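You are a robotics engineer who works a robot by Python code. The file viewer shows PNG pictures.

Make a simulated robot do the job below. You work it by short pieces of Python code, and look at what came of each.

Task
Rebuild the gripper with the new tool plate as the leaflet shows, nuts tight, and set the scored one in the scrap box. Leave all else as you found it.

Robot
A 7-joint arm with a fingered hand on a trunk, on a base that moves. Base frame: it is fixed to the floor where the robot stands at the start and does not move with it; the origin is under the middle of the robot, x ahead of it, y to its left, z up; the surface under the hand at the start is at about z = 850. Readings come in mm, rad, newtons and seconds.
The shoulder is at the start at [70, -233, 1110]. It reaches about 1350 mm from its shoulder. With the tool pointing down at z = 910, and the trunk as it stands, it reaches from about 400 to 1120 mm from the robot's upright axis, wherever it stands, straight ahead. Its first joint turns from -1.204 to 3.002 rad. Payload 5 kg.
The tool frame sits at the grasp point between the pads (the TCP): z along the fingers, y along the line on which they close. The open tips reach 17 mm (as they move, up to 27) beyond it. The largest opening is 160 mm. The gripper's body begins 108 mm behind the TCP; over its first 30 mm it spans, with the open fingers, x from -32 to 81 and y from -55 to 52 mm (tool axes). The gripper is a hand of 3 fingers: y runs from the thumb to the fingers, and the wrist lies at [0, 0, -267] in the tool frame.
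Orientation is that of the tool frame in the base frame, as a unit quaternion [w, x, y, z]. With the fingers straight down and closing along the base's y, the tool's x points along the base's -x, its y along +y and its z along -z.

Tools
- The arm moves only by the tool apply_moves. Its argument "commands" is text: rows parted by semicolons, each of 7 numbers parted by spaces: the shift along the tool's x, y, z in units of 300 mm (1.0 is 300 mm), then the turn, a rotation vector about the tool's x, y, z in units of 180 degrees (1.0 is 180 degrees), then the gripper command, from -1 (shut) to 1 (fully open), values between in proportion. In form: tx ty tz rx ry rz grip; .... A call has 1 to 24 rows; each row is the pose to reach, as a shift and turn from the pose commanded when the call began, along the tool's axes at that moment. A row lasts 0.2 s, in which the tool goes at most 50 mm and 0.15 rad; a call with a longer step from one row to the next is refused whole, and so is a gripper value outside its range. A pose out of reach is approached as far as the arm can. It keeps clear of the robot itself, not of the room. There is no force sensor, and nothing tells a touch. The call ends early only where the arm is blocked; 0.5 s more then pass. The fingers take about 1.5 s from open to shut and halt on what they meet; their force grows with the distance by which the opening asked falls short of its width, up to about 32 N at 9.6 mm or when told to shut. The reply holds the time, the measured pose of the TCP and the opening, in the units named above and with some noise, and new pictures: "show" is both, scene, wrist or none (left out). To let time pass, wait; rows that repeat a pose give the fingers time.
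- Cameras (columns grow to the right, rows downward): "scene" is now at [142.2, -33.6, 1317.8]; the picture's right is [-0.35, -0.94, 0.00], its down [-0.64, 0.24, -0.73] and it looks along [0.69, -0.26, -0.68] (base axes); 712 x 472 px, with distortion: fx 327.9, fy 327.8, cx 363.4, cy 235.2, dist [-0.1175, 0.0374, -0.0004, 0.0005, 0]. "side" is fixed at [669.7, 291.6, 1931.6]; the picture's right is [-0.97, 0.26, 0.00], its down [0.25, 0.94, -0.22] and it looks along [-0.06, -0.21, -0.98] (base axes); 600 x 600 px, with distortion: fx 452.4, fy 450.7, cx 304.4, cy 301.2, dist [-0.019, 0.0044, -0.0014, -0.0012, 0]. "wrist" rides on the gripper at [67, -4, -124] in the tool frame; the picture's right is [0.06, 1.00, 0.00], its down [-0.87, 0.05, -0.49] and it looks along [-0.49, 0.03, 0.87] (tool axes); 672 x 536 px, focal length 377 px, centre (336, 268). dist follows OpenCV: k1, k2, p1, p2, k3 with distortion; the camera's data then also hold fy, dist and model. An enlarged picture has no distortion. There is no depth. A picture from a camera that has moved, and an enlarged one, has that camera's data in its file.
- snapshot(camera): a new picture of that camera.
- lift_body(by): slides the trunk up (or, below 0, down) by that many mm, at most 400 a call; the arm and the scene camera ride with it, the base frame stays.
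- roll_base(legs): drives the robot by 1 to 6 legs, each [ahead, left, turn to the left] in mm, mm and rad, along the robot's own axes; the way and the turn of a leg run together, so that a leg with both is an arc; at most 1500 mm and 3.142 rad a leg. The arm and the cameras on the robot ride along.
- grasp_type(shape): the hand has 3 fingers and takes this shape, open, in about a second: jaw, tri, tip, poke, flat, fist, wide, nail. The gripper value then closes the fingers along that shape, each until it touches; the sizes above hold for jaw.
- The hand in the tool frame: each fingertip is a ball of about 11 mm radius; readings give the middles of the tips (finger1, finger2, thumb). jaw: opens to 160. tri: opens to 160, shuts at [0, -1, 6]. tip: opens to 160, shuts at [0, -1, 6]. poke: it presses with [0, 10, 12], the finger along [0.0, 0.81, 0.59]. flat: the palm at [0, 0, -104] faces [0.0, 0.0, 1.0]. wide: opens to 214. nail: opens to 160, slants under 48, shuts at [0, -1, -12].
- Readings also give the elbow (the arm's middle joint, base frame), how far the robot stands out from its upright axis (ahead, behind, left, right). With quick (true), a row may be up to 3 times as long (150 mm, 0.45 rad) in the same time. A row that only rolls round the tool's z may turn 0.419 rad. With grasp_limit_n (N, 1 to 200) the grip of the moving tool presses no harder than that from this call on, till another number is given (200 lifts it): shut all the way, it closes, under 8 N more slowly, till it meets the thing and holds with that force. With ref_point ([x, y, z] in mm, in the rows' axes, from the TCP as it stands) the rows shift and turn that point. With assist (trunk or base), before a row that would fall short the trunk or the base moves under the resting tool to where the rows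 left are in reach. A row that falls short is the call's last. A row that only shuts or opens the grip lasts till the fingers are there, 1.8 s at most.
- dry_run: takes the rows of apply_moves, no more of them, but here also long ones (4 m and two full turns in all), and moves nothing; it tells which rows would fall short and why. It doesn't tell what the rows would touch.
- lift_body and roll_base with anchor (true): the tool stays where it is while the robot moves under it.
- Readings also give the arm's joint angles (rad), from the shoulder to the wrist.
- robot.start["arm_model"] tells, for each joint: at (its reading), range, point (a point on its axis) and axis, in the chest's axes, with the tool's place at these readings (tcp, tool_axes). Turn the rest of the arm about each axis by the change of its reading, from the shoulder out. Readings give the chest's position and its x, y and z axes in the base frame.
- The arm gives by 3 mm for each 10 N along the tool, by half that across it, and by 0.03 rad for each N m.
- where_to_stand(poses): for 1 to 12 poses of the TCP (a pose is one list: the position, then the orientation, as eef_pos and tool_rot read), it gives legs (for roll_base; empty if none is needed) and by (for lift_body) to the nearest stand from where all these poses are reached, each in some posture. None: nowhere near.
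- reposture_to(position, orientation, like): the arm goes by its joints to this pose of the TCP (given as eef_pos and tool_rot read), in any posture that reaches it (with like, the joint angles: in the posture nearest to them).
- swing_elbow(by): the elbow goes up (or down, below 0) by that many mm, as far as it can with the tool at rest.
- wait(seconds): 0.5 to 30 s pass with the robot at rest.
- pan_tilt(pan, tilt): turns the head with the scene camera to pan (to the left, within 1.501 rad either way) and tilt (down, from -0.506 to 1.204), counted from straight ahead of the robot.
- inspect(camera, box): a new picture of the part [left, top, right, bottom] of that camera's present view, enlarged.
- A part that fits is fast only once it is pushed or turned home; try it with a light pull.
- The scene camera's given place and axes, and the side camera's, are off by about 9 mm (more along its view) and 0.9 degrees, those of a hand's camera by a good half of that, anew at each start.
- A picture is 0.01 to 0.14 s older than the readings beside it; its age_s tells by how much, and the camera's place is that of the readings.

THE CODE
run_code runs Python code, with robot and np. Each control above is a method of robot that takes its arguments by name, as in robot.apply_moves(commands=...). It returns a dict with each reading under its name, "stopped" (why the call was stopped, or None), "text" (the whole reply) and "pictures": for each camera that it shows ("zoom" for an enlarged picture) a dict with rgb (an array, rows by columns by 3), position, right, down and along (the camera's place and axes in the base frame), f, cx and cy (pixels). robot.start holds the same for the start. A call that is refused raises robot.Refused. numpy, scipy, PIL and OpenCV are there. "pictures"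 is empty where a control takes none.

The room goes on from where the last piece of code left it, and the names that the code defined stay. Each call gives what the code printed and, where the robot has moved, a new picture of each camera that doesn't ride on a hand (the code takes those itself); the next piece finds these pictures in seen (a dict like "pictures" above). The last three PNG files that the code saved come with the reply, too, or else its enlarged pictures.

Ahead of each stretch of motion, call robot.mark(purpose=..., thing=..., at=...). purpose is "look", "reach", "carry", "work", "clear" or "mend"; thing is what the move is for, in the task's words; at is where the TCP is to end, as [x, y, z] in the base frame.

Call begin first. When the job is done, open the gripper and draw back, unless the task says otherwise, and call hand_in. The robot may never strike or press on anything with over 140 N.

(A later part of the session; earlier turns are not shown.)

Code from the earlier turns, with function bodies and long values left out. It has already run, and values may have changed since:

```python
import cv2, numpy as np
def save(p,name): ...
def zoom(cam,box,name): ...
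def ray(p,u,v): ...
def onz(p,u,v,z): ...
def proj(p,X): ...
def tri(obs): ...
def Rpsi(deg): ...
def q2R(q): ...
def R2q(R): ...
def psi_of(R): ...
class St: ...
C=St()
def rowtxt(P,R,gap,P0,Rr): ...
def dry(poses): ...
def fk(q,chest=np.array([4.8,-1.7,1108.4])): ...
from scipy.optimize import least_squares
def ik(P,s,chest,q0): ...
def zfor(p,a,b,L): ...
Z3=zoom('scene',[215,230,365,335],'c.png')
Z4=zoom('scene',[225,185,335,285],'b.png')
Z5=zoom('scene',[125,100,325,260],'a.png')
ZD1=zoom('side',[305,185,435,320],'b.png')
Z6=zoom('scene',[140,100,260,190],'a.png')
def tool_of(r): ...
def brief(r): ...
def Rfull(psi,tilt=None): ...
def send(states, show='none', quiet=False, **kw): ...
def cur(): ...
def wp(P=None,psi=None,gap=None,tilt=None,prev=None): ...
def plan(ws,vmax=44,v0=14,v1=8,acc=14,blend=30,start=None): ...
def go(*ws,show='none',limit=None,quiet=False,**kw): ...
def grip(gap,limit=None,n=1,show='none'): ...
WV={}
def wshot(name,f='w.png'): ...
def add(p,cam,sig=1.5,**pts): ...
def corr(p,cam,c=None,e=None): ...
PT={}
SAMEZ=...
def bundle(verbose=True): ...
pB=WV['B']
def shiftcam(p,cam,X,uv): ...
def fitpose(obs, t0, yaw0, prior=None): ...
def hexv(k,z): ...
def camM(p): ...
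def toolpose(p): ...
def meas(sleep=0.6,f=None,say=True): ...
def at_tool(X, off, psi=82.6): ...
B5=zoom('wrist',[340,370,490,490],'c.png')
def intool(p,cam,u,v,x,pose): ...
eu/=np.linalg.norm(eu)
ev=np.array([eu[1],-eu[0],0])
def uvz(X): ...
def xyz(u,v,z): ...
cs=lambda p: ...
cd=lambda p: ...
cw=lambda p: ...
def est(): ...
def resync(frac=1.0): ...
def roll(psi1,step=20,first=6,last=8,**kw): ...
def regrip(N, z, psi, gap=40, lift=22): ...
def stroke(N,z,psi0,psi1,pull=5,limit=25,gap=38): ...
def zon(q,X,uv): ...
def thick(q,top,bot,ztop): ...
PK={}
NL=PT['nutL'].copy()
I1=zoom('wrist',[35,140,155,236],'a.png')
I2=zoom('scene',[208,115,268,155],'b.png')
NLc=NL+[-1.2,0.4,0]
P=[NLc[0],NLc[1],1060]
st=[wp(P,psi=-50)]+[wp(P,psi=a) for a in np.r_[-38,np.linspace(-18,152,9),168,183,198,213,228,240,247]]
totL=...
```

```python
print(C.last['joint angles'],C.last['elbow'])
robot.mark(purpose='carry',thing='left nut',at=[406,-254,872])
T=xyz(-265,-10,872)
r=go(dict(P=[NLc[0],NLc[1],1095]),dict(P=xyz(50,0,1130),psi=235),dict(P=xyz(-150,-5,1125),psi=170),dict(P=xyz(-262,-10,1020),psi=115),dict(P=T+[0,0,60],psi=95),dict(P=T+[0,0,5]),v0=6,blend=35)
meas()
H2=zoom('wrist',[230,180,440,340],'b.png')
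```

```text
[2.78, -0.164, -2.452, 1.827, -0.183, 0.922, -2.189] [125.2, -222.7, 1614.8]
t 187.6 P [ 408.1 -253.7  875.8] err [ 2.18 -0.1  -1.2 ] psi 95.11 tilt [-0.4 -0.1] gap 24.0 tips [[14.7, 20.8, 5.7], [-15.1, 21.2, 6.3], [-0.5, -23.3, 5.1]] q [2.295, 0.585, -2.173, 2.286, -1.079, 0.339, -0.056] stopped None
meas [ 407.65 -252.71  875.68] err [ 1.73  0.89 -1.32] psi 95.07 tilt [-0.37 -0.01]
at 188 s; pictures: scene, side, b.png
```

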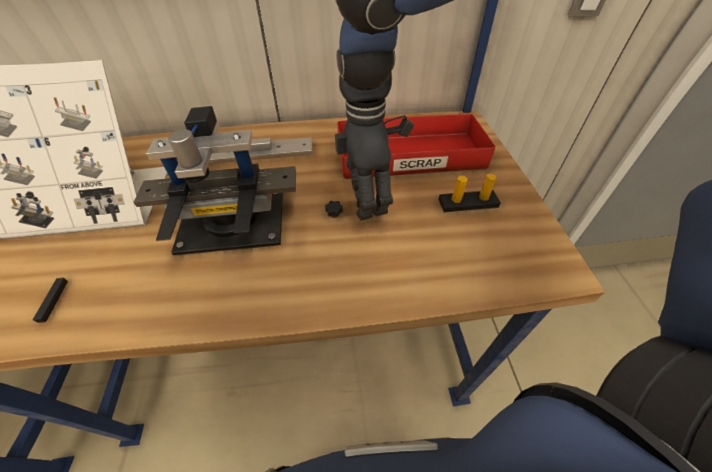

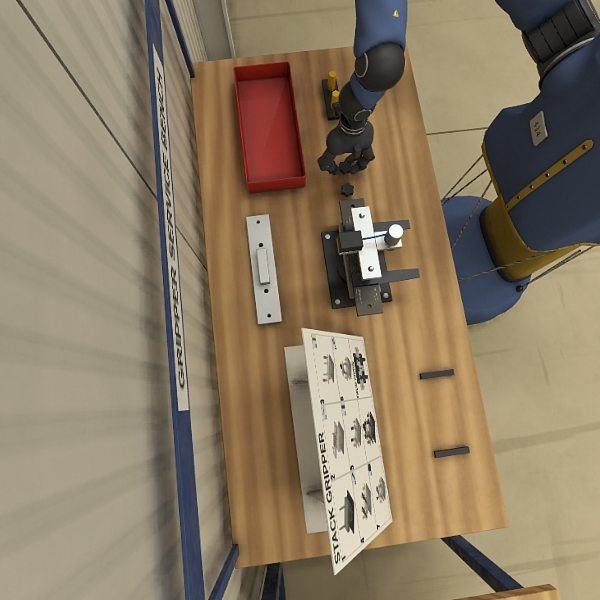

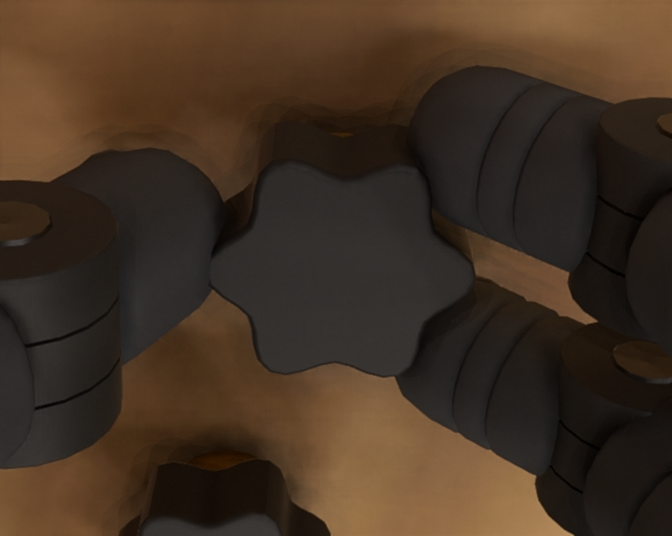

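```python
P0=C.P.copy()
r=send([wp(P0+[0,0,-2.5]),wp(P0+[0,0,-4])]); meas()
PK['nutL']=(est().copy(),C.psi)
robot.mark(purpose='clear',thing='left nut',at=[406,-254,930])
r=grip(42)
bundle(False)
c0=(PT['nutL']+PT['nutR'])/2; c0[2]=0
def circ(u,v,z,r,n=360): 
    a=np.linspace(0,2*np.pi,n); return np.array([xyz(u+r*np.cos(t),v+r*np.sin(t),z) for t in a])
def dcurve(q,Cv,uv):
    P=proj(q,Cv); i=np.argmin(np.linalg.norm(P-uv,axis=1)); c=P.mean(0); return np.linalg.norm(P[i]-uv)*np.sign(np.linalg.norm(uv-c)-np.linalg.norm(P[i]-c))
def f(x):
    Cv=circ(0,x[2],x[0],x[1],1440)
    return [dcurve(cs(Z6),Cv,np.array(p)) for p in [(345,433),(385,425),(315,427),(415,407),(431,388)]]+[dcurve(cw(B5),Cv,np.array(p)) for p in [(375,133),(300,146),(450,152),(255,174)]]+[dcurve(cs(Z4),Cv,np.array(p)) for p in [(343,341),(300,333),(385,329)]]
o=least_squares(f,[1006,19,-54],diff_step=1e-3); print('cup z,r,v',o.x,o.fun)
zt=PT['oFL'][2]
print('finger R block front bottom/top')
for n,ob in dict(blkRfrontR=[(cs(Z5),467,256),(cs(Z3),578,73),(cs(Z4),633,294)],blkRfrontL=[(cs(Z5),414,260),(cs(Z3),487,82),(cs(Z4),535,301)],blkLfrontL=[(cs(Z5),203,274),(cs(Z3),92,123),(cs(Z4),118,345),(cd(ZD1),338,434)],tipRR=[(cs(Z5),450,390),(cs(Z3),595,372)],tipLL=[(cs(Z5),171,413),(cs(Z3),68,432),(cw(pB),575,113)],tipLR=[(cs(Z5),214,409),(cs(Z3),155,423),(cw(pB),587,68)]).items():
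    X,e=tri(ob); print(n,uvz(X),e)
```

```text
t 188.2 P [ 408.6 -254.1  873.4] err [ 2.68 -0.5   0.4 ] psi 95.11 tilt [-0.49 -0.02] gap 24.0 tips [[14.7, 20.8, 5.7], [-15.1, 21.2, 6.3], [-0.5, -23.3, 5.1]] q [2.29, 0.585, -2.175, 2.286, -1.077, 0.332, -0.058] stopped None
meas [ 409.42 -253.16  871.92] err [ 3.5   0.44 -1.08] psi 95.17 tilt [-0.33  0.05]
t 189.4 P [ 408.6 -254.   873.8] err [ 2.68 -0.4   0.8 ] psi 95.11 tilt [-0.4 -0.1] gap 41.9 tips [[15.4, 30.9, 6.6], [-14.5, 31.2, 5.9], [-1.0, -33.1, 4.8]] q [2.29, 0.585, -2.175, 2.286, -1.077, 0.332, -0.058] stopped None
wrist [  2.21  -1.34 -10.36] [-0.68  0.18 -0.28] [0.39 0.77 1.37]
scene [ 1.55  6.4  -7.8 ] [0.01 0.66 0.12] [1.03 1.52 1.26]
side [ 2.72 -1.79 -2.75] [-0.11  0.46 -0.57] [2.41 2.04 2.39]
rms 0.6428008520396066 big [('scene', 'oFL', array([0. , 2.9])), ('scene', 'oFR', array([-0.7,  3.8]))]
cup z,r,v [1006.94   18.81  -54.75] [-0.78 -1.82 -0.25 -2.91 -0.44  1.35  1.38 -0.52 -1.16  1.29 -1.18  3.25]
finger R block front bottom/top
blkRfrontR [-74.34 -25.75 955.9 ] [0.8, 0.2, 0.8]
blkRfrontL [-45.22 -28.23 958.92] [0.3, 0.5, 0.2]
blkLfrontL [ 74.41 -27.73 958.45] [1.1, 0.7, 0.9, 0.7]
tipRR [ -70.72 -123.62  944.95] [0.5, 0.5]
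tipLL [  70.43 -125.15  948.52] [0.8, 0.3, 0.5]
tipLR [  49.22 -124.16  946.89] [0.6, 0.8, 0.6]
at 189 s; pictures: scene, side
```

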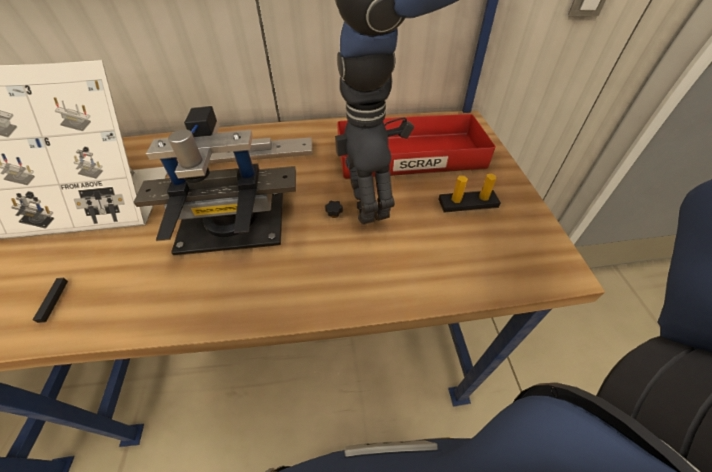

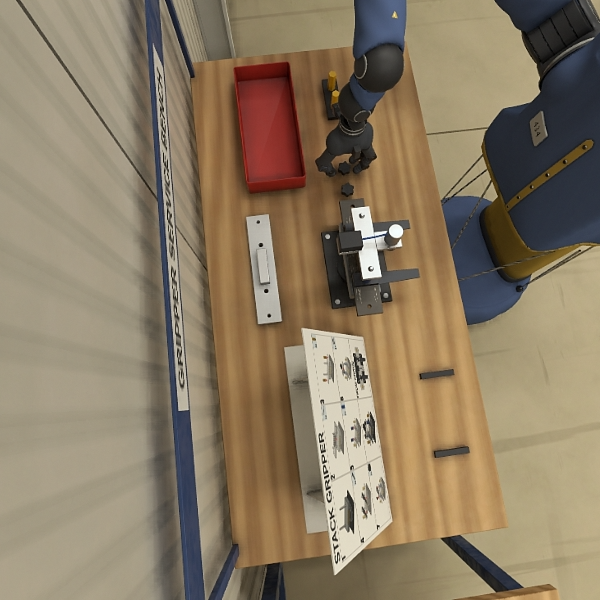

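```python
robot.mark(purpose='reach',thing='bridge',at=[446,8,1053])
TB=xyz(0,-2.8,1053)
r=go(dict(P=C.P+[0,0,110]),dict(P=xyz(-170,-5,1125),psi=86,gap=110),dict(P=TB+[0,0,72],psi=82.9,gap=146),dict(P=TB+[0,0,42]),v0=8,blend=35)
meas(f='a.png'); pJ=C.pic
J1=zoom('wrist',[150,90,520,386],'b.png')
S=robot.snapshot(camera='scene')['pictures']['scene']
G2=zoom('scene',[305,180,395,240],'c.png')
```

```text
t 192.8 P [ 446.8    6.4 1092. ] err [ 0.71 -1.6  -3.  ] psi 82.94 tilt [-0.25 -0.07] gap 146.1 tips [[15.2, 83.0, 6.5], [-15.3, 84.0, 7.0], [0.3, -85.2, 4.5]] q [2.433, 0.173, -1.908, 1.843, -1.166, 0.764, 0.236] stopped None
meas [ 446.06    5.54 1092.41] err [-0.03 -2.45 -2.59] psi 82.83 tilt [-0.25 -0.  ]
at 193 s; pictures: scene, side, a.png, b.png, c.png
```

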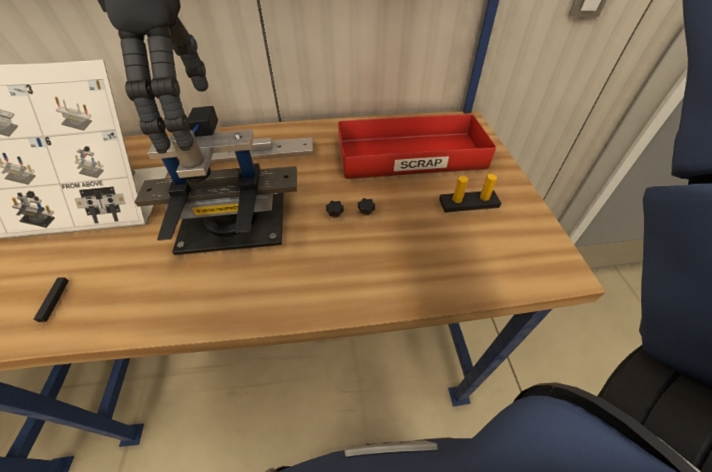

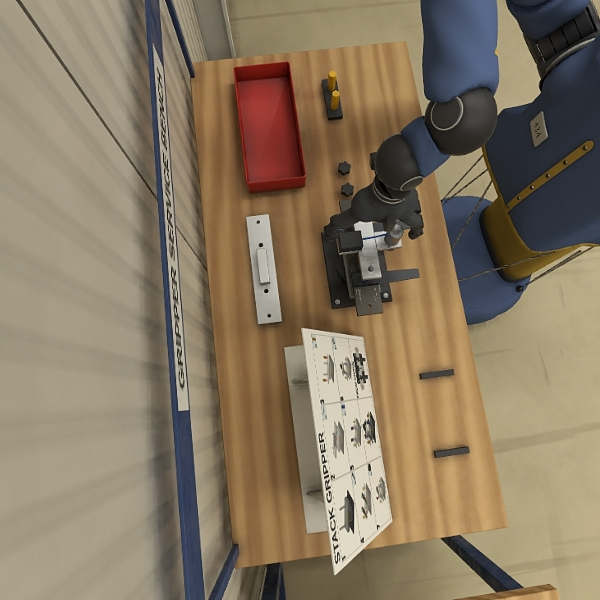

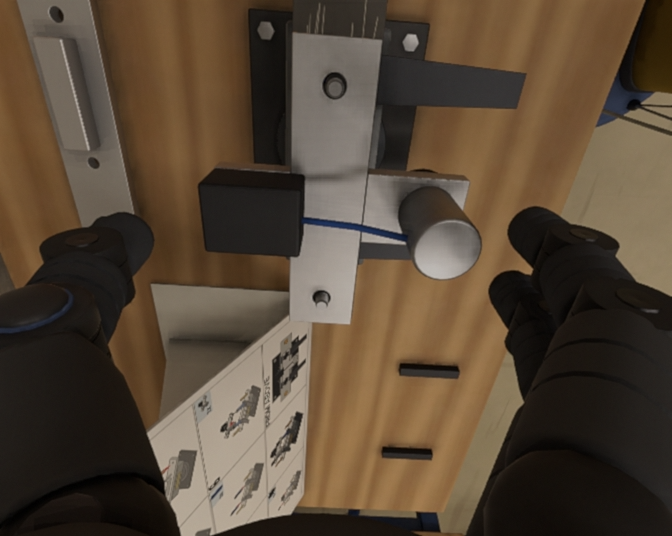

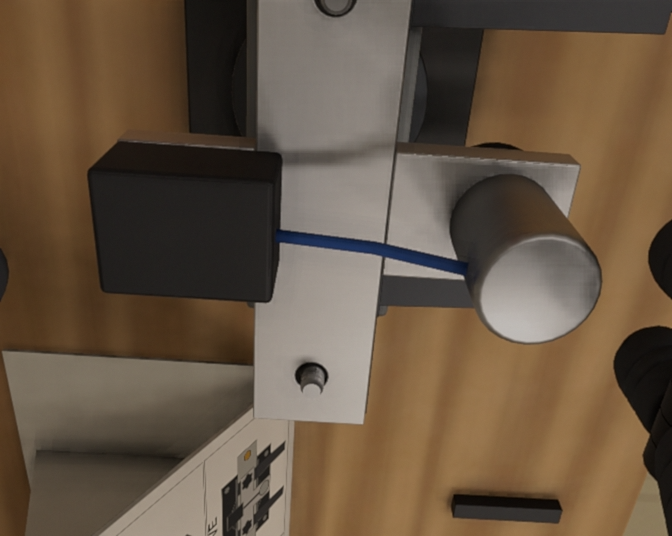

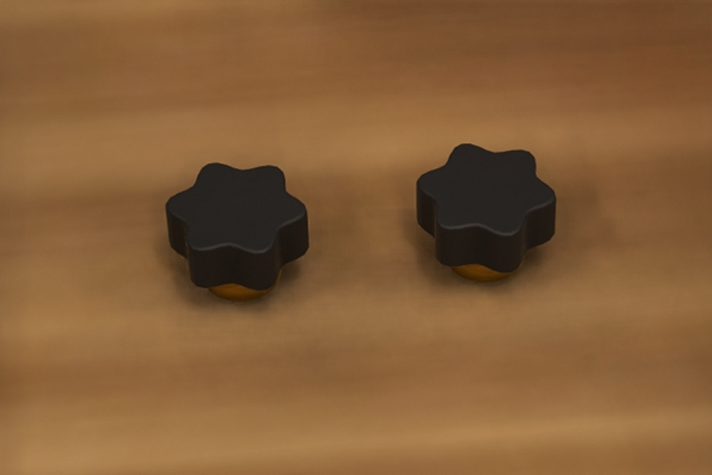

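```python
J2=zoom('wrist',[275,20,395,116],'a.png')
J3=zoom('wrist',[265,245,377,335],'b.png')
C.tilt=np.array([-0.14,0]); C.R=Rfull(C.psi,C.tilt)
r=go(dict(P=TB+[0,1.2,1.2],tilt=[0,0]),v0=10,v1=5,acc=8); meas(f='c.png')
print(uvz(est()))
```

```text
t 194.0 P [ 447.4    7.6 1053.2] err [ 1.31 -1.6  -1.  ] psi 83.11 tilt [-0.25 -0.07] gap 146.4 tips [[15.2, 83.0, 6.5], [-15.3, 84.0, 7.0], [0.3, -85.2, 4.5]] q [2.388, 0.171, -1.922, 1.88, -1.129, 0.702, 0.272] stopped None
meas [ 448.2     6.66 1052.62] err [ 2.11 -2.54 -1.58] psi 83.01 tilt [-0.16  0.02]
[  -0.65   -0.99 1052.91]
at 194 s; pictures: scene, side, a.png, b.png, c.png
```

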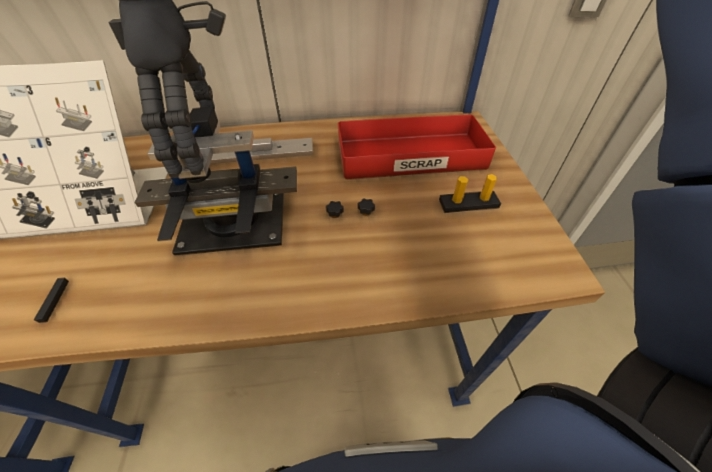

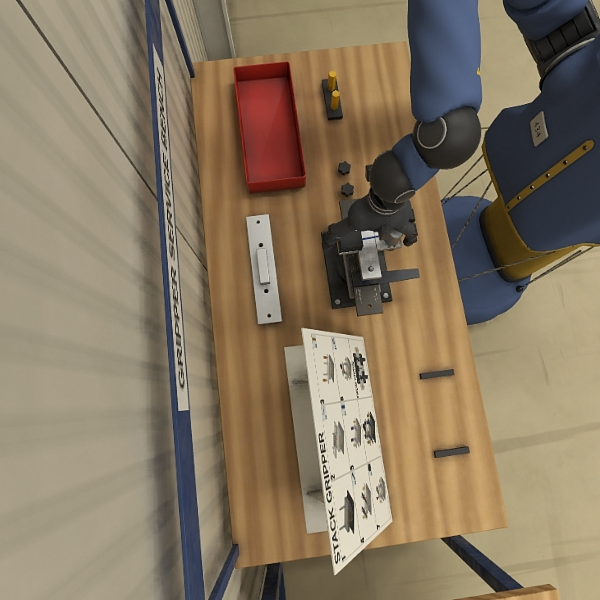

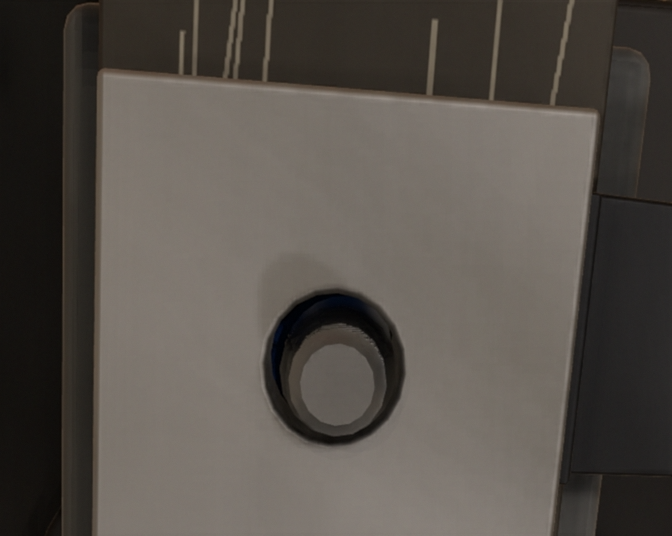

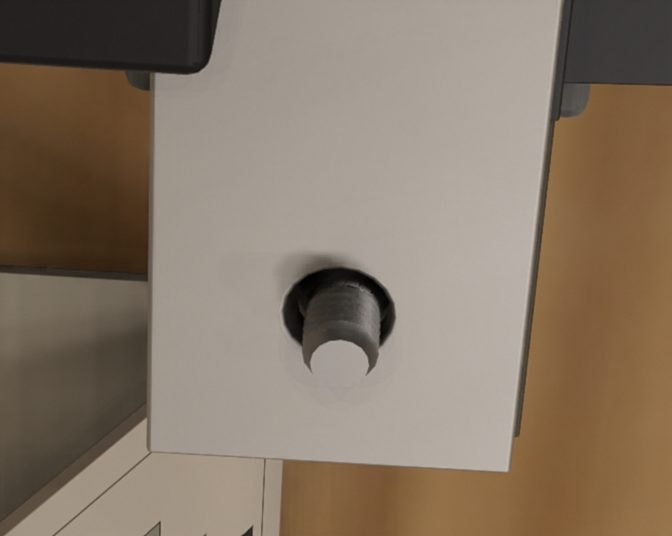

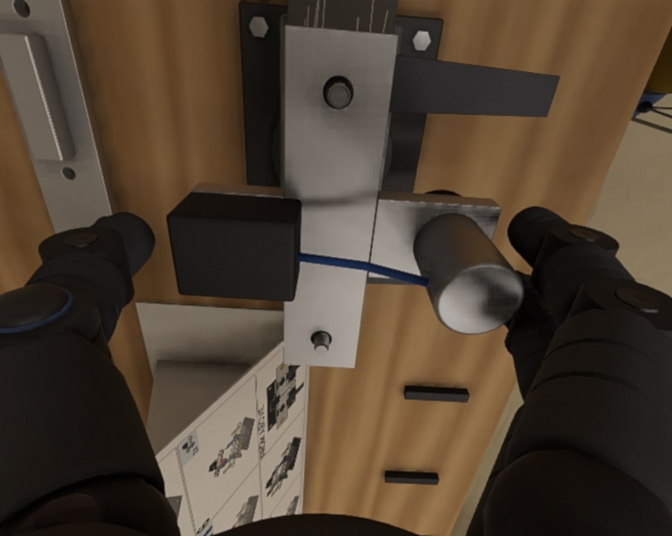

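```python
add(J2,'wrist',2,studR=(337.5,384.5)); add(J3,'wrist',2,studL=(340,364)); add(I1,'wrist',2,studR=(284.5,354.5)); add(I2,'scene',2,studR=(350,224))
add(pJ,'wrist',0.7,boltBR=(265.5,30.5),boltFR=(411,42.5),nsR=(56,14.5),nsL=(93.5,162.5))
SAMEZ.append(['studL','studR']); PT['studL']=PT['nutL']-[0,0,14]; PT['studR']=PT['nutR']-[0,0,14]
r=grip(0,limit=28); meas(f='c.png'); BR0=dict(P=est().copy(),R=C.mR.copy(),cmd=C.P.copy(),tips=r['fingertips'])
L1=zoom('wrist',[270,15,410,127],'a.png')
L2=zoom('wrist',[265,290,377,380],'b.png')
```

```text
t 196.3 P [ 447.7    7.4 1053.5] err [ 1.61 -1.8  -0.7 ] psi 83.11 tilt [-0.1  -0.24] gap 122.5 tips [[13.9, 71.4, 7.2], [-14.2, 72.8, 6.6], [0.3, -69.3, 6.7]] q [2.389, 0.171, -1.922, 1.88, -1.129, 0.7, 0.272] stopped None
meas [ 448.51    6.4  1052.95] err [ 2.42 -2.8  -1.25] psi 83.04 tilt [-0.14 -0.09]
at 196 s; pictures: scene, side, c.png, a.png, b.png
```

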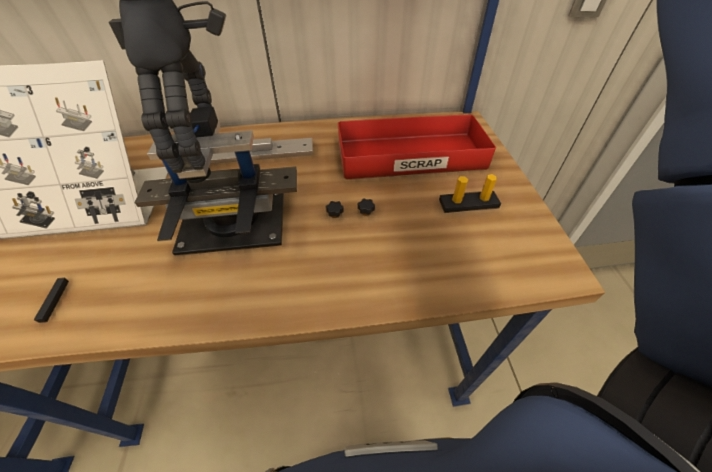

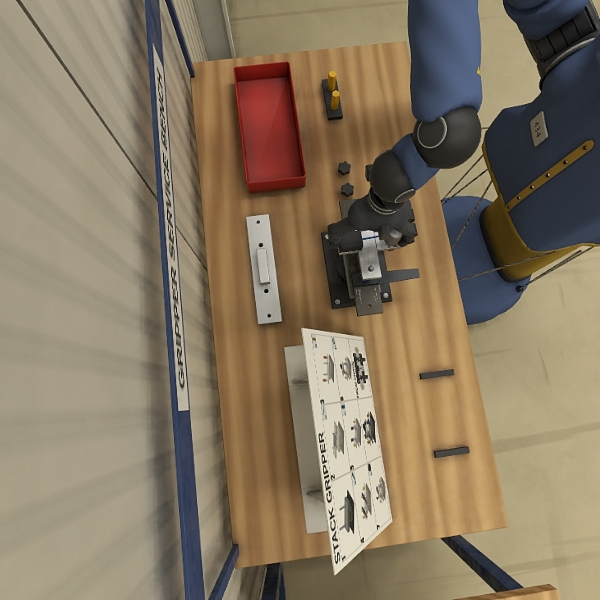

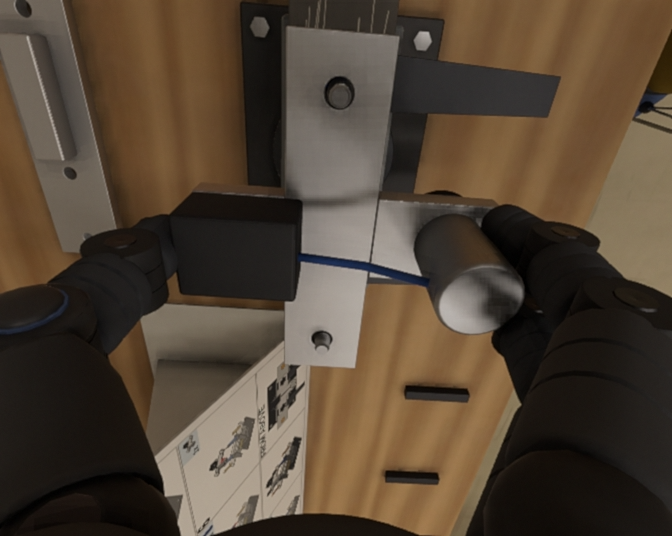

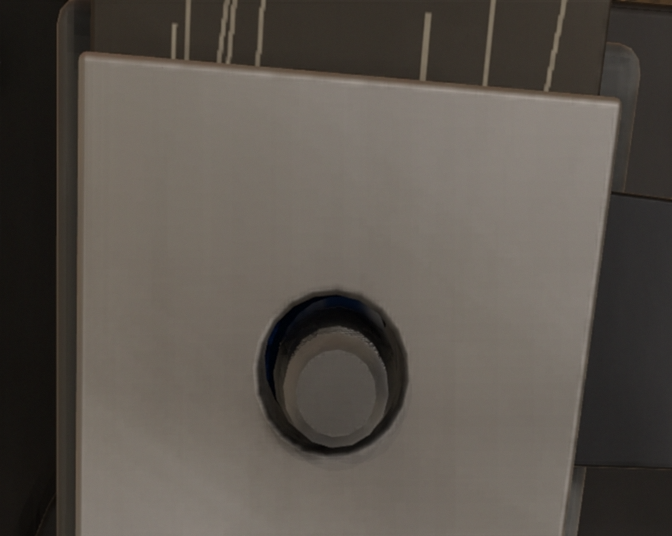

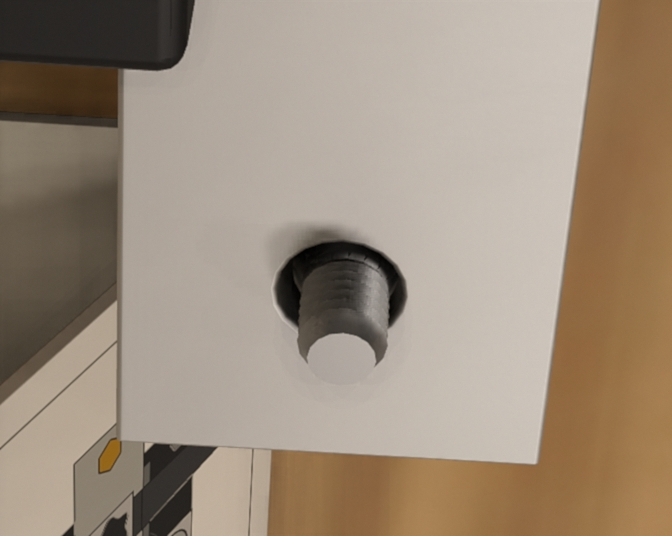

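```python
add(L1,'wrist',2,studR=(335,391.5)); add(L2,'wrist',2,studL=(341,359))
robot.mark(purpose='carry',thing='bridge',at=[353,211,888])
P0=C.P.copy()
r=send([wp(P0+[0,0,d]) for d in (3,8,14,21,29,38,46)]); meas(f='c.png')
G2=zoom('scene',[125,60,305,180],'b.png')
```

```text
t 198.1 P [ 447.2    8.8 1099.2] err [ 1.11 -0.4  -1.  ] psi 83.11 tilt [-0.17 -0.15] gap 121.9 tips [[13.9, 71.4, 7.2], [-14.2, 72.8, 6.6], [0.3, -68.2, 5.3]] q [2.436, 0.171, -1.904, 1.834, -1.171, 0.771, 0.227] stopped None
meas [ 447.24    8.53 1098.91] err [ 1.15 -0.67 -1.29] psi 83.06 tilt [-0.08 -0.07]
at 198 s; pictures: scene, side, c.png, b.png
```

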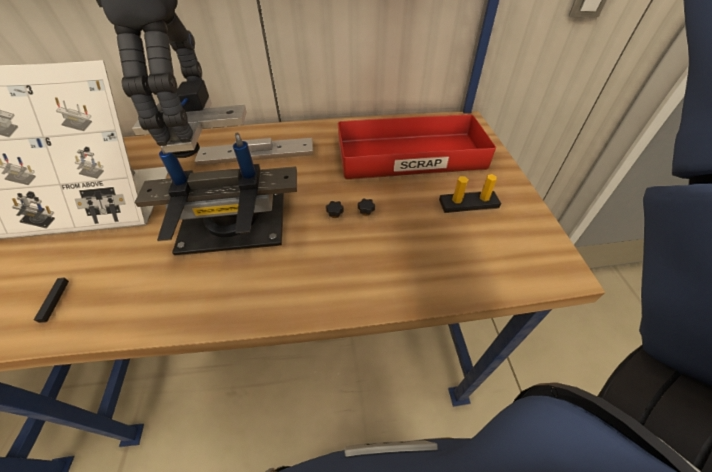

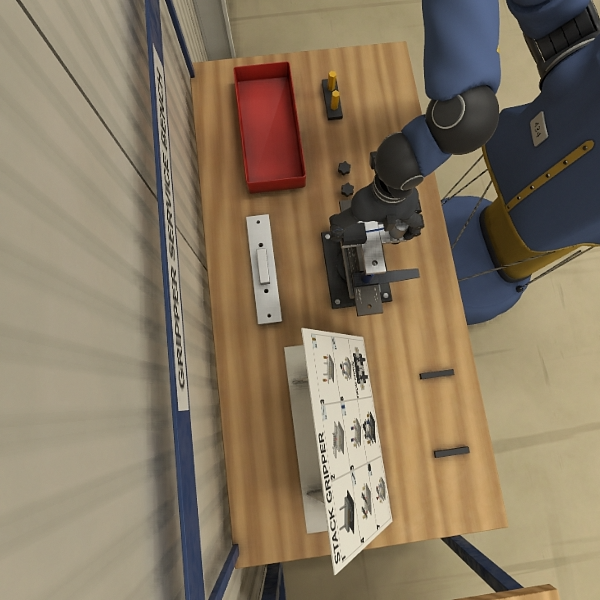

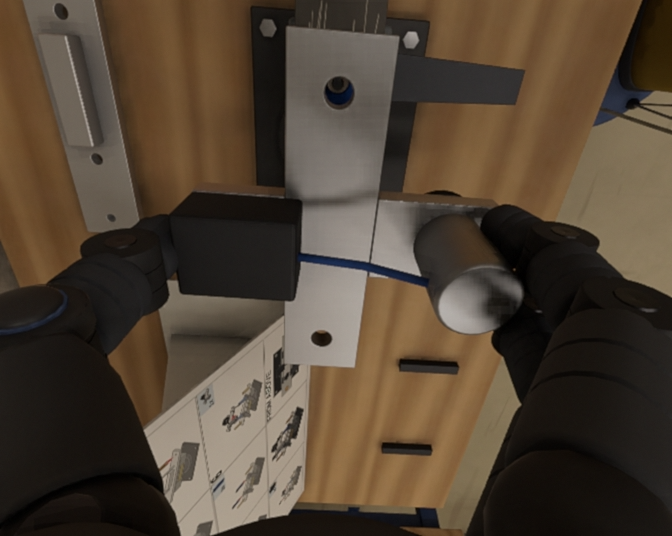

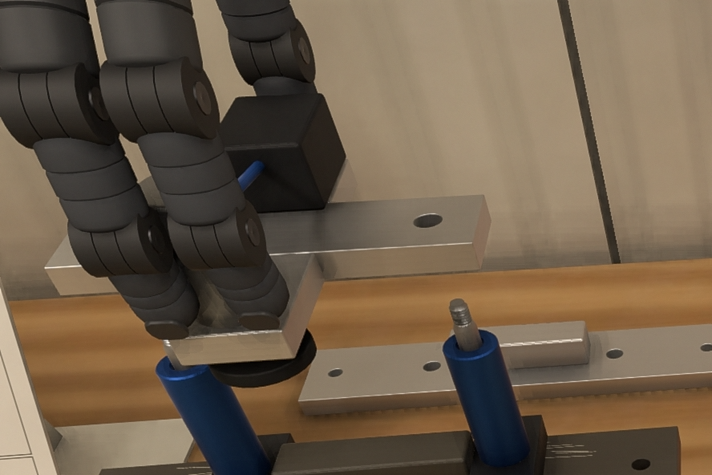

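```python
pK=C.pic
print('edge',[uvz(onz(cw(pK),*q,848.3)) for q in [(497,360),(440,503),(640,5)]])
print('bars',[uvz(onz(cw(pK),*q,860)) for q in [(400,365),(458,367),(400,372),(457,374),(382,448),(431,450)]])
print('leaflet',uvz(onz(cw(pK),305,500,848.3)),uvz(onz(cw(WV['A']),324,187,848.3)))
TBp=xyz(185,-125,889.8); tl=7.1*eu[:2]
print(dry([(xyz(100,-100,1110),82.9),(TBp+[0,0,100],82.9),(TBp,82.9)]))
r=go(dict(P=xyz(10,-15,1112)),dict(P=xyz(180,-122,1090),tilt=tl*0.5),dict(P=TBp+[0,0,90],tilt=tl),dict(P=TBp+[0,0,6]),v0=8,blend=50,vmax=40,v1=6,acc=10)
meas(f='c.png')
S=robot.snapshot(camera='scene')['pictures']['scene']; u,v=proj(cs(S),TBp)
G2=zoom('scene',[u-75,v-45,u+75,v+55],'b.png')
```

```text
edge [array([ 276.41, -243.23,  848.3 ]), array([ 629.53, -239.03,  848.3 ]), array([-123.38, -249.23,  848.3 ])]
bars [array([ 284.02, -109.38,  860.  ]), array([ 281.93, -187.35,  860.  ]), array([ 296.75, -111.37,  860.  ]), array([ 294.77, -189.  ,  860.  ]), array([ 461.22, -108.65,  860.  ]), array([ 460.45, -186.25,  860.  ])]
leaflet [638.4   7.8 848.3] [180.55  11.73 848.3 ]
every row is in reach
fingertips at the last pose, as now bent (base frame): [[275.0, 200.0, 882.0], [278.0, 229.0, 882.0], [417.0, 197.0, 885.0]]
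t 202.1 P [349.  204.9 895.6] err [ 1.3  -1.79 -0.2 ] psi 82.93 tilt [0.85 7.18] gap 121.7 tips [[15.1, 70.7, 7.1], [-14.2, 72.8, 6.6], [0.3, -68.2, 5.3]] q [2.147, -0.154, -1.843, 1.772, -1.023, 0.59, 0.557] stopped None
meas [348.67 205.49 895.92] err [ 0.96 -1.2   0.12] psi 82.84 tilt [0.84 7.2 ]
at 202 s; pictures: scene, side, c.png, b.png
```

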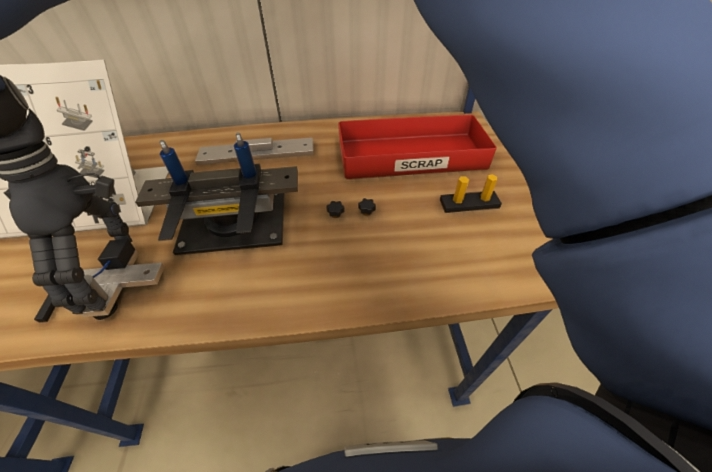

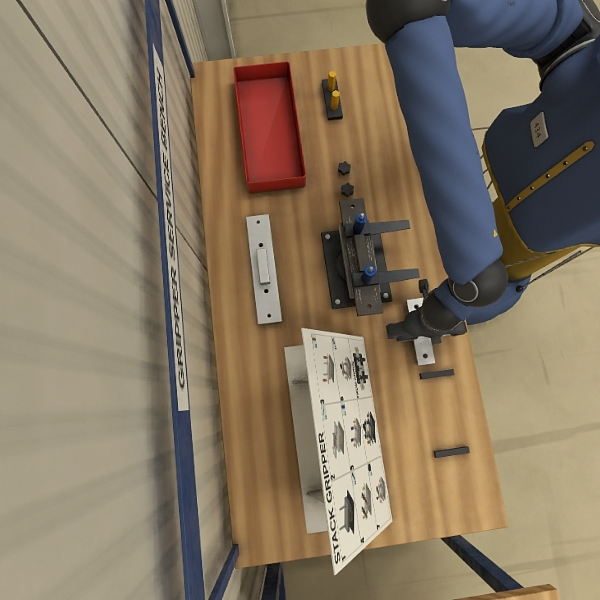

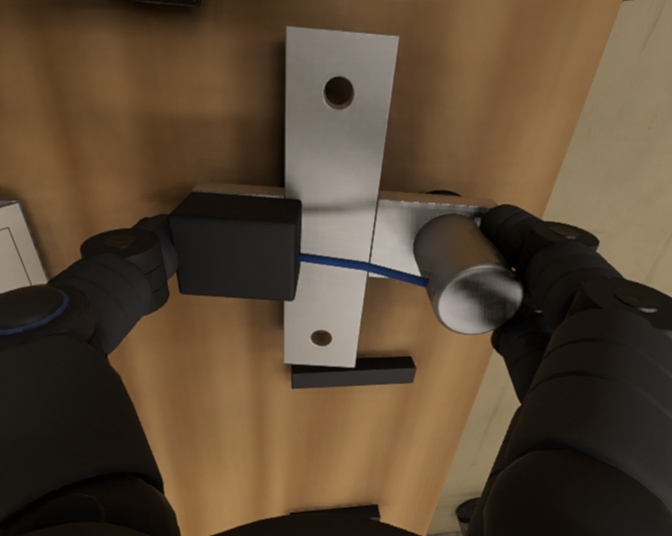

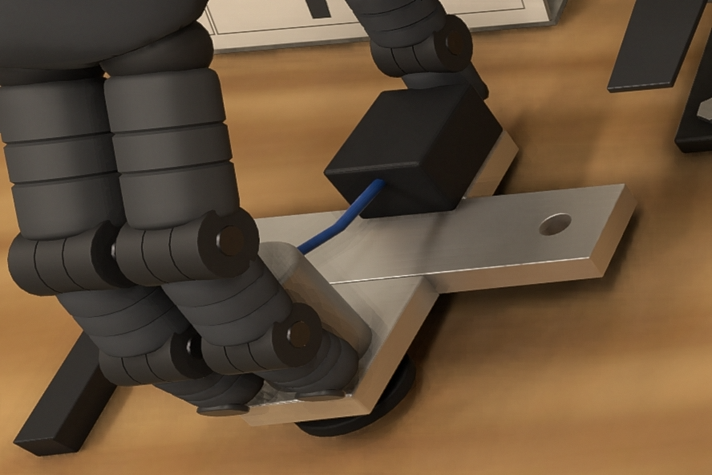

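```python
P0=C.P.copy()
r=send([wp(P0+[0,0,-d]) for d in (3,5.5,7.5)]); meas(f='c.png')
PK['bridge']=(est().copy(),C.psi,C.P.copy(),C.tilt.copy())
M1=zoom('side',[318,190,438,320],'a.png')
M2=zoom('scene',[140,125,300,245],'b.png')
```

```text
t 202.9 P [348.5 205.4 890.5] err [ 0.8  -1.29  2.2 ] psi 82.77 tilt [0.85 7.01] gap 121.7 tips [[15.1, 70.7, 7.1], [-14.2, 72.8, 6.6], [0.3, -68.2, 5.3]] q [2.14, -0.157, -1.847, 1.773, -1.021, 0.579, 0.559] stopped None
meas [348.98 205.24 890.19] err [ 1.28 -1.45  1.89] psi 82.83 tilt [0.91 7.11]
at 203 s; pictures: scene, side, c.png, a.png, b.png
```

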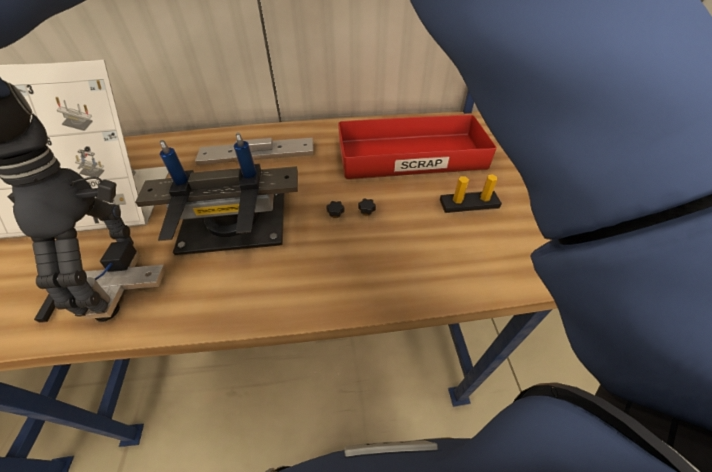

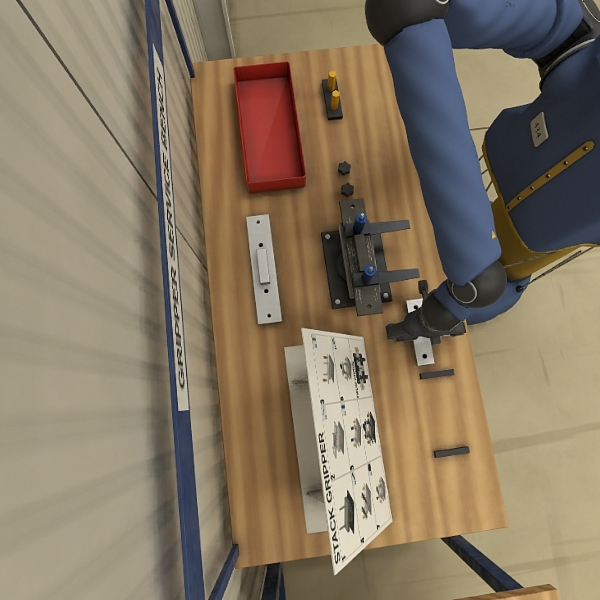

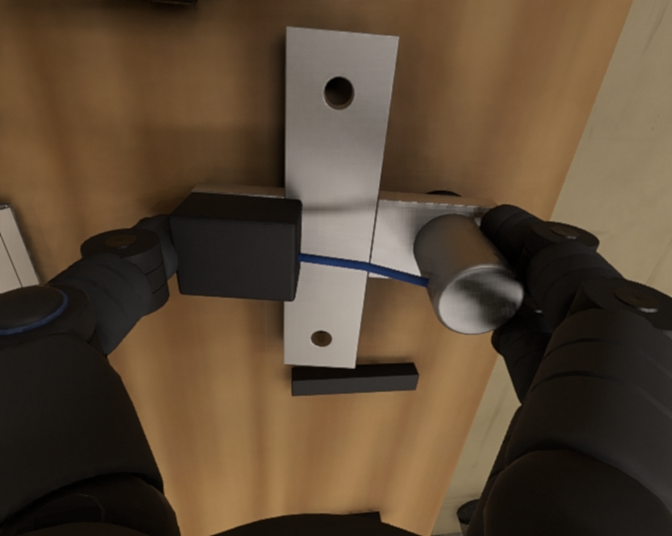

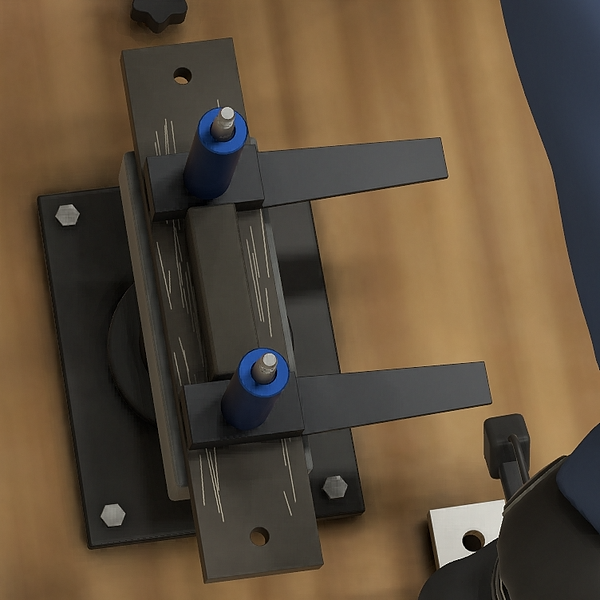

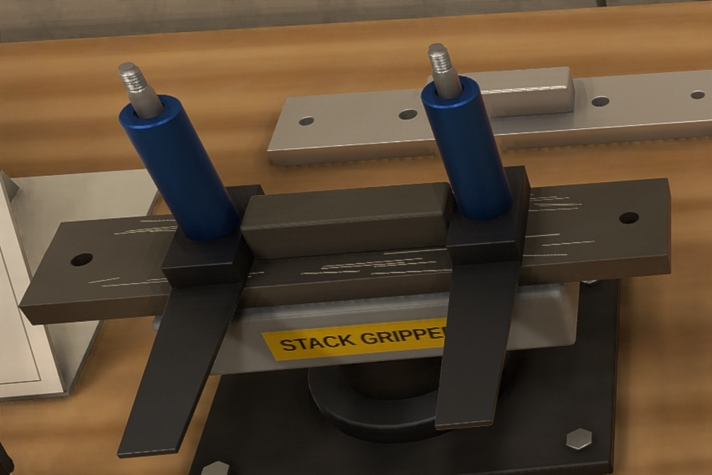

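```python
robot.mark(purpose='clear',thing='bridge',at=[355,206,950])
r=grip(146); meas(f='c.png'); BR1=C.pic
add(M1,'side',1.2,studR=(227,113),studL=(269.5,360),boltBR=(67,215),boltBL=(112.5,515),boltFL=(335,486.5))
add(M2,'scene',1.5,studR=(436,47),studL=(126,66),boltFR=(579,439),nhL=(306.5,121),nsL=(408,115),nsR=(600.5,101.5),nhR=(698,94.5))
bundle(False)
print(PT['studL'],PT['studR'],PT['nutL'],PT['nutR'])
c0=(PT['studL']+PT['studR'])/2; c0[2]=0; d=PT['studL']-PT['studR']; print(np.linalg.norm(d),np.degrees(np.arctan2(d[1],d[0])))
a,b=cd(M1),cs(M2)
for n,(p,q) in dict(spR=((223,130),(450,91)),spL=((264,372),(150,112)),ribFR=((236,206),(446,207)),ribFL=((259,371),(242,224)),ribBR=((188,210),(448,183)),ribBL=((211,376),(255,196)),blkR_FR=((257,146),(522,244)),blkR_BR=((146,157),(526,166)),blkL_FL=((303,425),(161,267)),blkR_FL=((264,198),(447,249)),rootRR=((257,152),(520,262)),rootLL=((303,430),(172,289)),tipRR=((442,137),(494,422)),tipRL=((448,178),(436,426)),tipLR=((484,362),(178,449)),tipLL=((492,403),(118,454)),ohR=((182,75),(629,218)),ohL=((260,536),(81.5,260)),oFR=((233,38),(671,255)),oBR=((121,50),(668,179)),oFL=((323,560),(20,307)),oBL=((204,574),(61,222))).items():
    X,e=tri([(a,*p),(b,*q)]); print(n,uvz(X),e)
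```

```text
t 204.8 P [348.7 206.7 887.8] err [ 1.    0.01 -0.5 ] psi 82.94 tilt [0.92 7.09] gap 146.9 tips [[14.8, 84.2, 6.0], [-15.0, 84.1, 6.9], [0.1, -85.1, 5.0]] q [2.136, -0.157, -1.848, 1.77, -1.019, 0.578, 0.555] stopped None
meas [349.61 206.67 887.51] err [ 1.91 -0.02 -0.79] psi 82.83 tilt [0.93 7.1 ]
wrist [  2.11  -1.39 -10.56] [-0.73  0.17 -0.29] [0.38 0.75 1.35]
scene [ 1.6   6.38 -7.64] [0.01 0.68 0.12] [0.95 1.42 1.21]
side [ 1.27 -1.88 -2.82] [-0.1   0.53 -0.57] [2.1  1.83 2.22]
rms 0.628699568872123 big [('scene', 'oFL', array([-0.1,  2.9])), ('scene', 'oFR', array([-0.7,  3.8])), ('wrist', 'oFL', array([1.8, 2.6]))]
[ 456.49   67.1  1038.28] [ 441.49  -51.92 1038.28] [ 456.32   66.6  1053.38] [ 441.49  -51.66 1053.22]
119.95798272813514 82.81626537984609
spR [ -60.01   -1.05 1018.22] [0.0, 0.0]
spL [  59.82   -1.18 1017.79] [0.1, 0.1]
ribFR [-42.94 -10.82 965.11] [2.3, 2.3]
ribFL [ 43.73  -9.25 963.88] [0.7, 0.7]
ribBR [-42.54  11.77 962.73] [0.0, 0.0]
ribBL [ 43.28  13.69 961.87] [0.0, 0.0]
blkR_FR [-75.94 -28.62 955.76] [1.6, 1.6]
blkR_BR [-75.08  27.53 957.59] [0.2, 0.2]
blkL_FL [ 73.54 -27.85 959.27] [0.9, 0.9]
blkR_FL [-45.58 -28.16 957.08] [0.5, 0.5]
rootRR [-74.51 -30.32 947.85] [0.2, 0.2]
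rootLL [ 73.34 -29.77 948.25] [0.8, 0.8]
tipRR [ -71.35 -125.51  946.43] [0.4, 0.4]
tipRL [ -48.93 -124.63  946.37] [0.2, 0.2]
tipLR [  48.96 -124.66  946.5 ] [0.4, 0.4]
tipLL [  70.63 -124.72  947.  ] [0.1, 0.1]
ohR [-121.89    0.17  944.13] [0.3, 0.3]
ohL [121.98  -0.5  944.43] [0.2, 0.2]
oFR [-140.37  -28.91  943.4 ] [0.9, 0.9]
oBR [-139.9    29.11  943.27] [0.3, 0.3]
oFL [138.16 -29.37 944.5 ] [0.7, 0.7]
oBL [138.28  28.91 944.89] [1.5, 1.5]
at 205 s; pictures: scene, side, c.png
```

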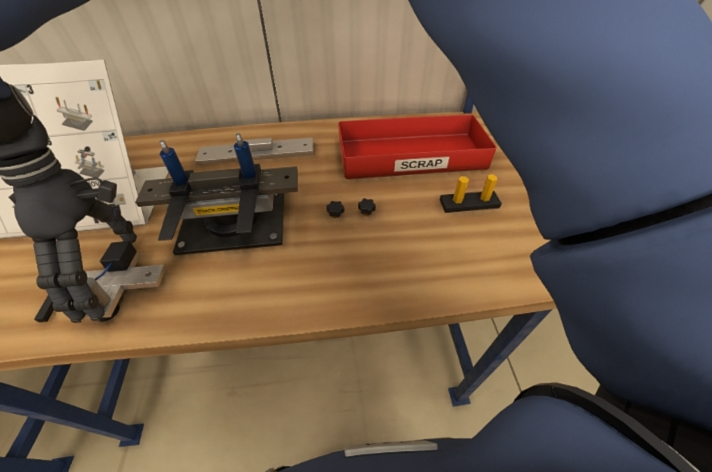

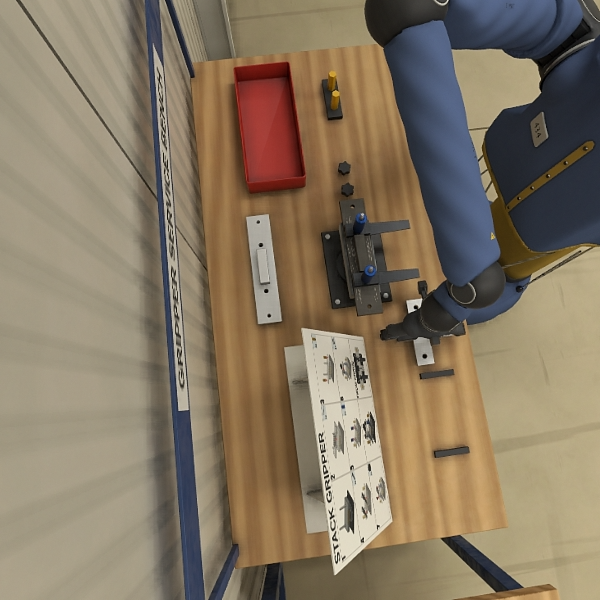

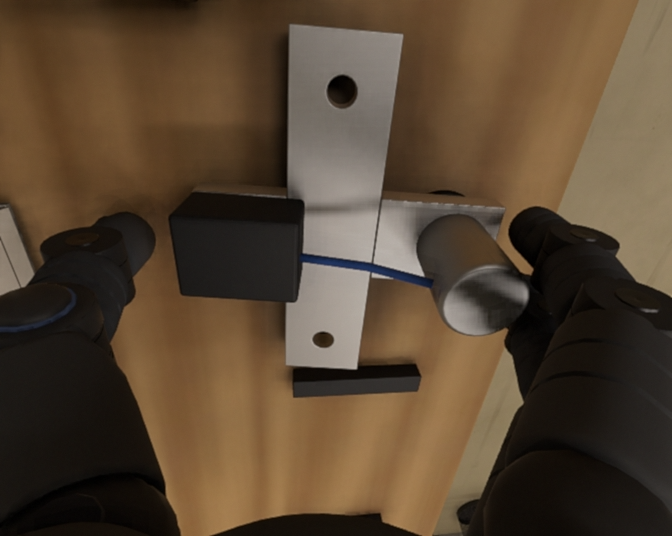

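```python
ax=np.array([np.sin(np.radians(7.1))*ev[0],np.sin(np.radians(7.1))*ev[1],np.cos(np.radians(7.1))])
P0=C.P.copy()
robot.mark(purpose='reach',thing='left spacer',at=[459,67,1006])
TS=xyz(60,2.0,1006)
r=go(dict(P=P0+60*ax),dict(P=xyz(150,-90,1075),tilt=[0,0],gap=100),dict(P=TS+[0,0,85],gap=48),dict(P=TS+[0,0,40]),v0=8,blend=40)
meas(f='c.png'); print(uvz(est()))
u,v=proj(cw(C.pic),PT['studL'])
N1=zoom('wrist',[u-90,v-90,u+90,v+54],'b.png'); print(proj(cw(N1),PT['studL']),proj(cw(N1),xyz(60,0,1018.3)))
```

```text
t 207.9 P [ 460.9   65.2 1046.7] err [ 2.51 -1.68  0.7 ] psi 82.94 tilt [ 0.16 -0.01] gap 48.8 tips [[15.3, 34.4, 5.9], [-15.5, 34.7, 5.4], [-0.5, -35.6, 4.6]] q [2.363, 0.072, -1.915, 1.775, -1.119, 0.714, 0.284] stopped None
meas [ 460.32   65.61 1047.16] err [ 1.93 -1.27  1.16] psi 82.96 tilt [0.15 0.27]
[  58.81    4.39 1046.93]
[337.15 337.62] [336.08 263.22]
at 208 s; pictures: scene, side, c.png, b.png
```

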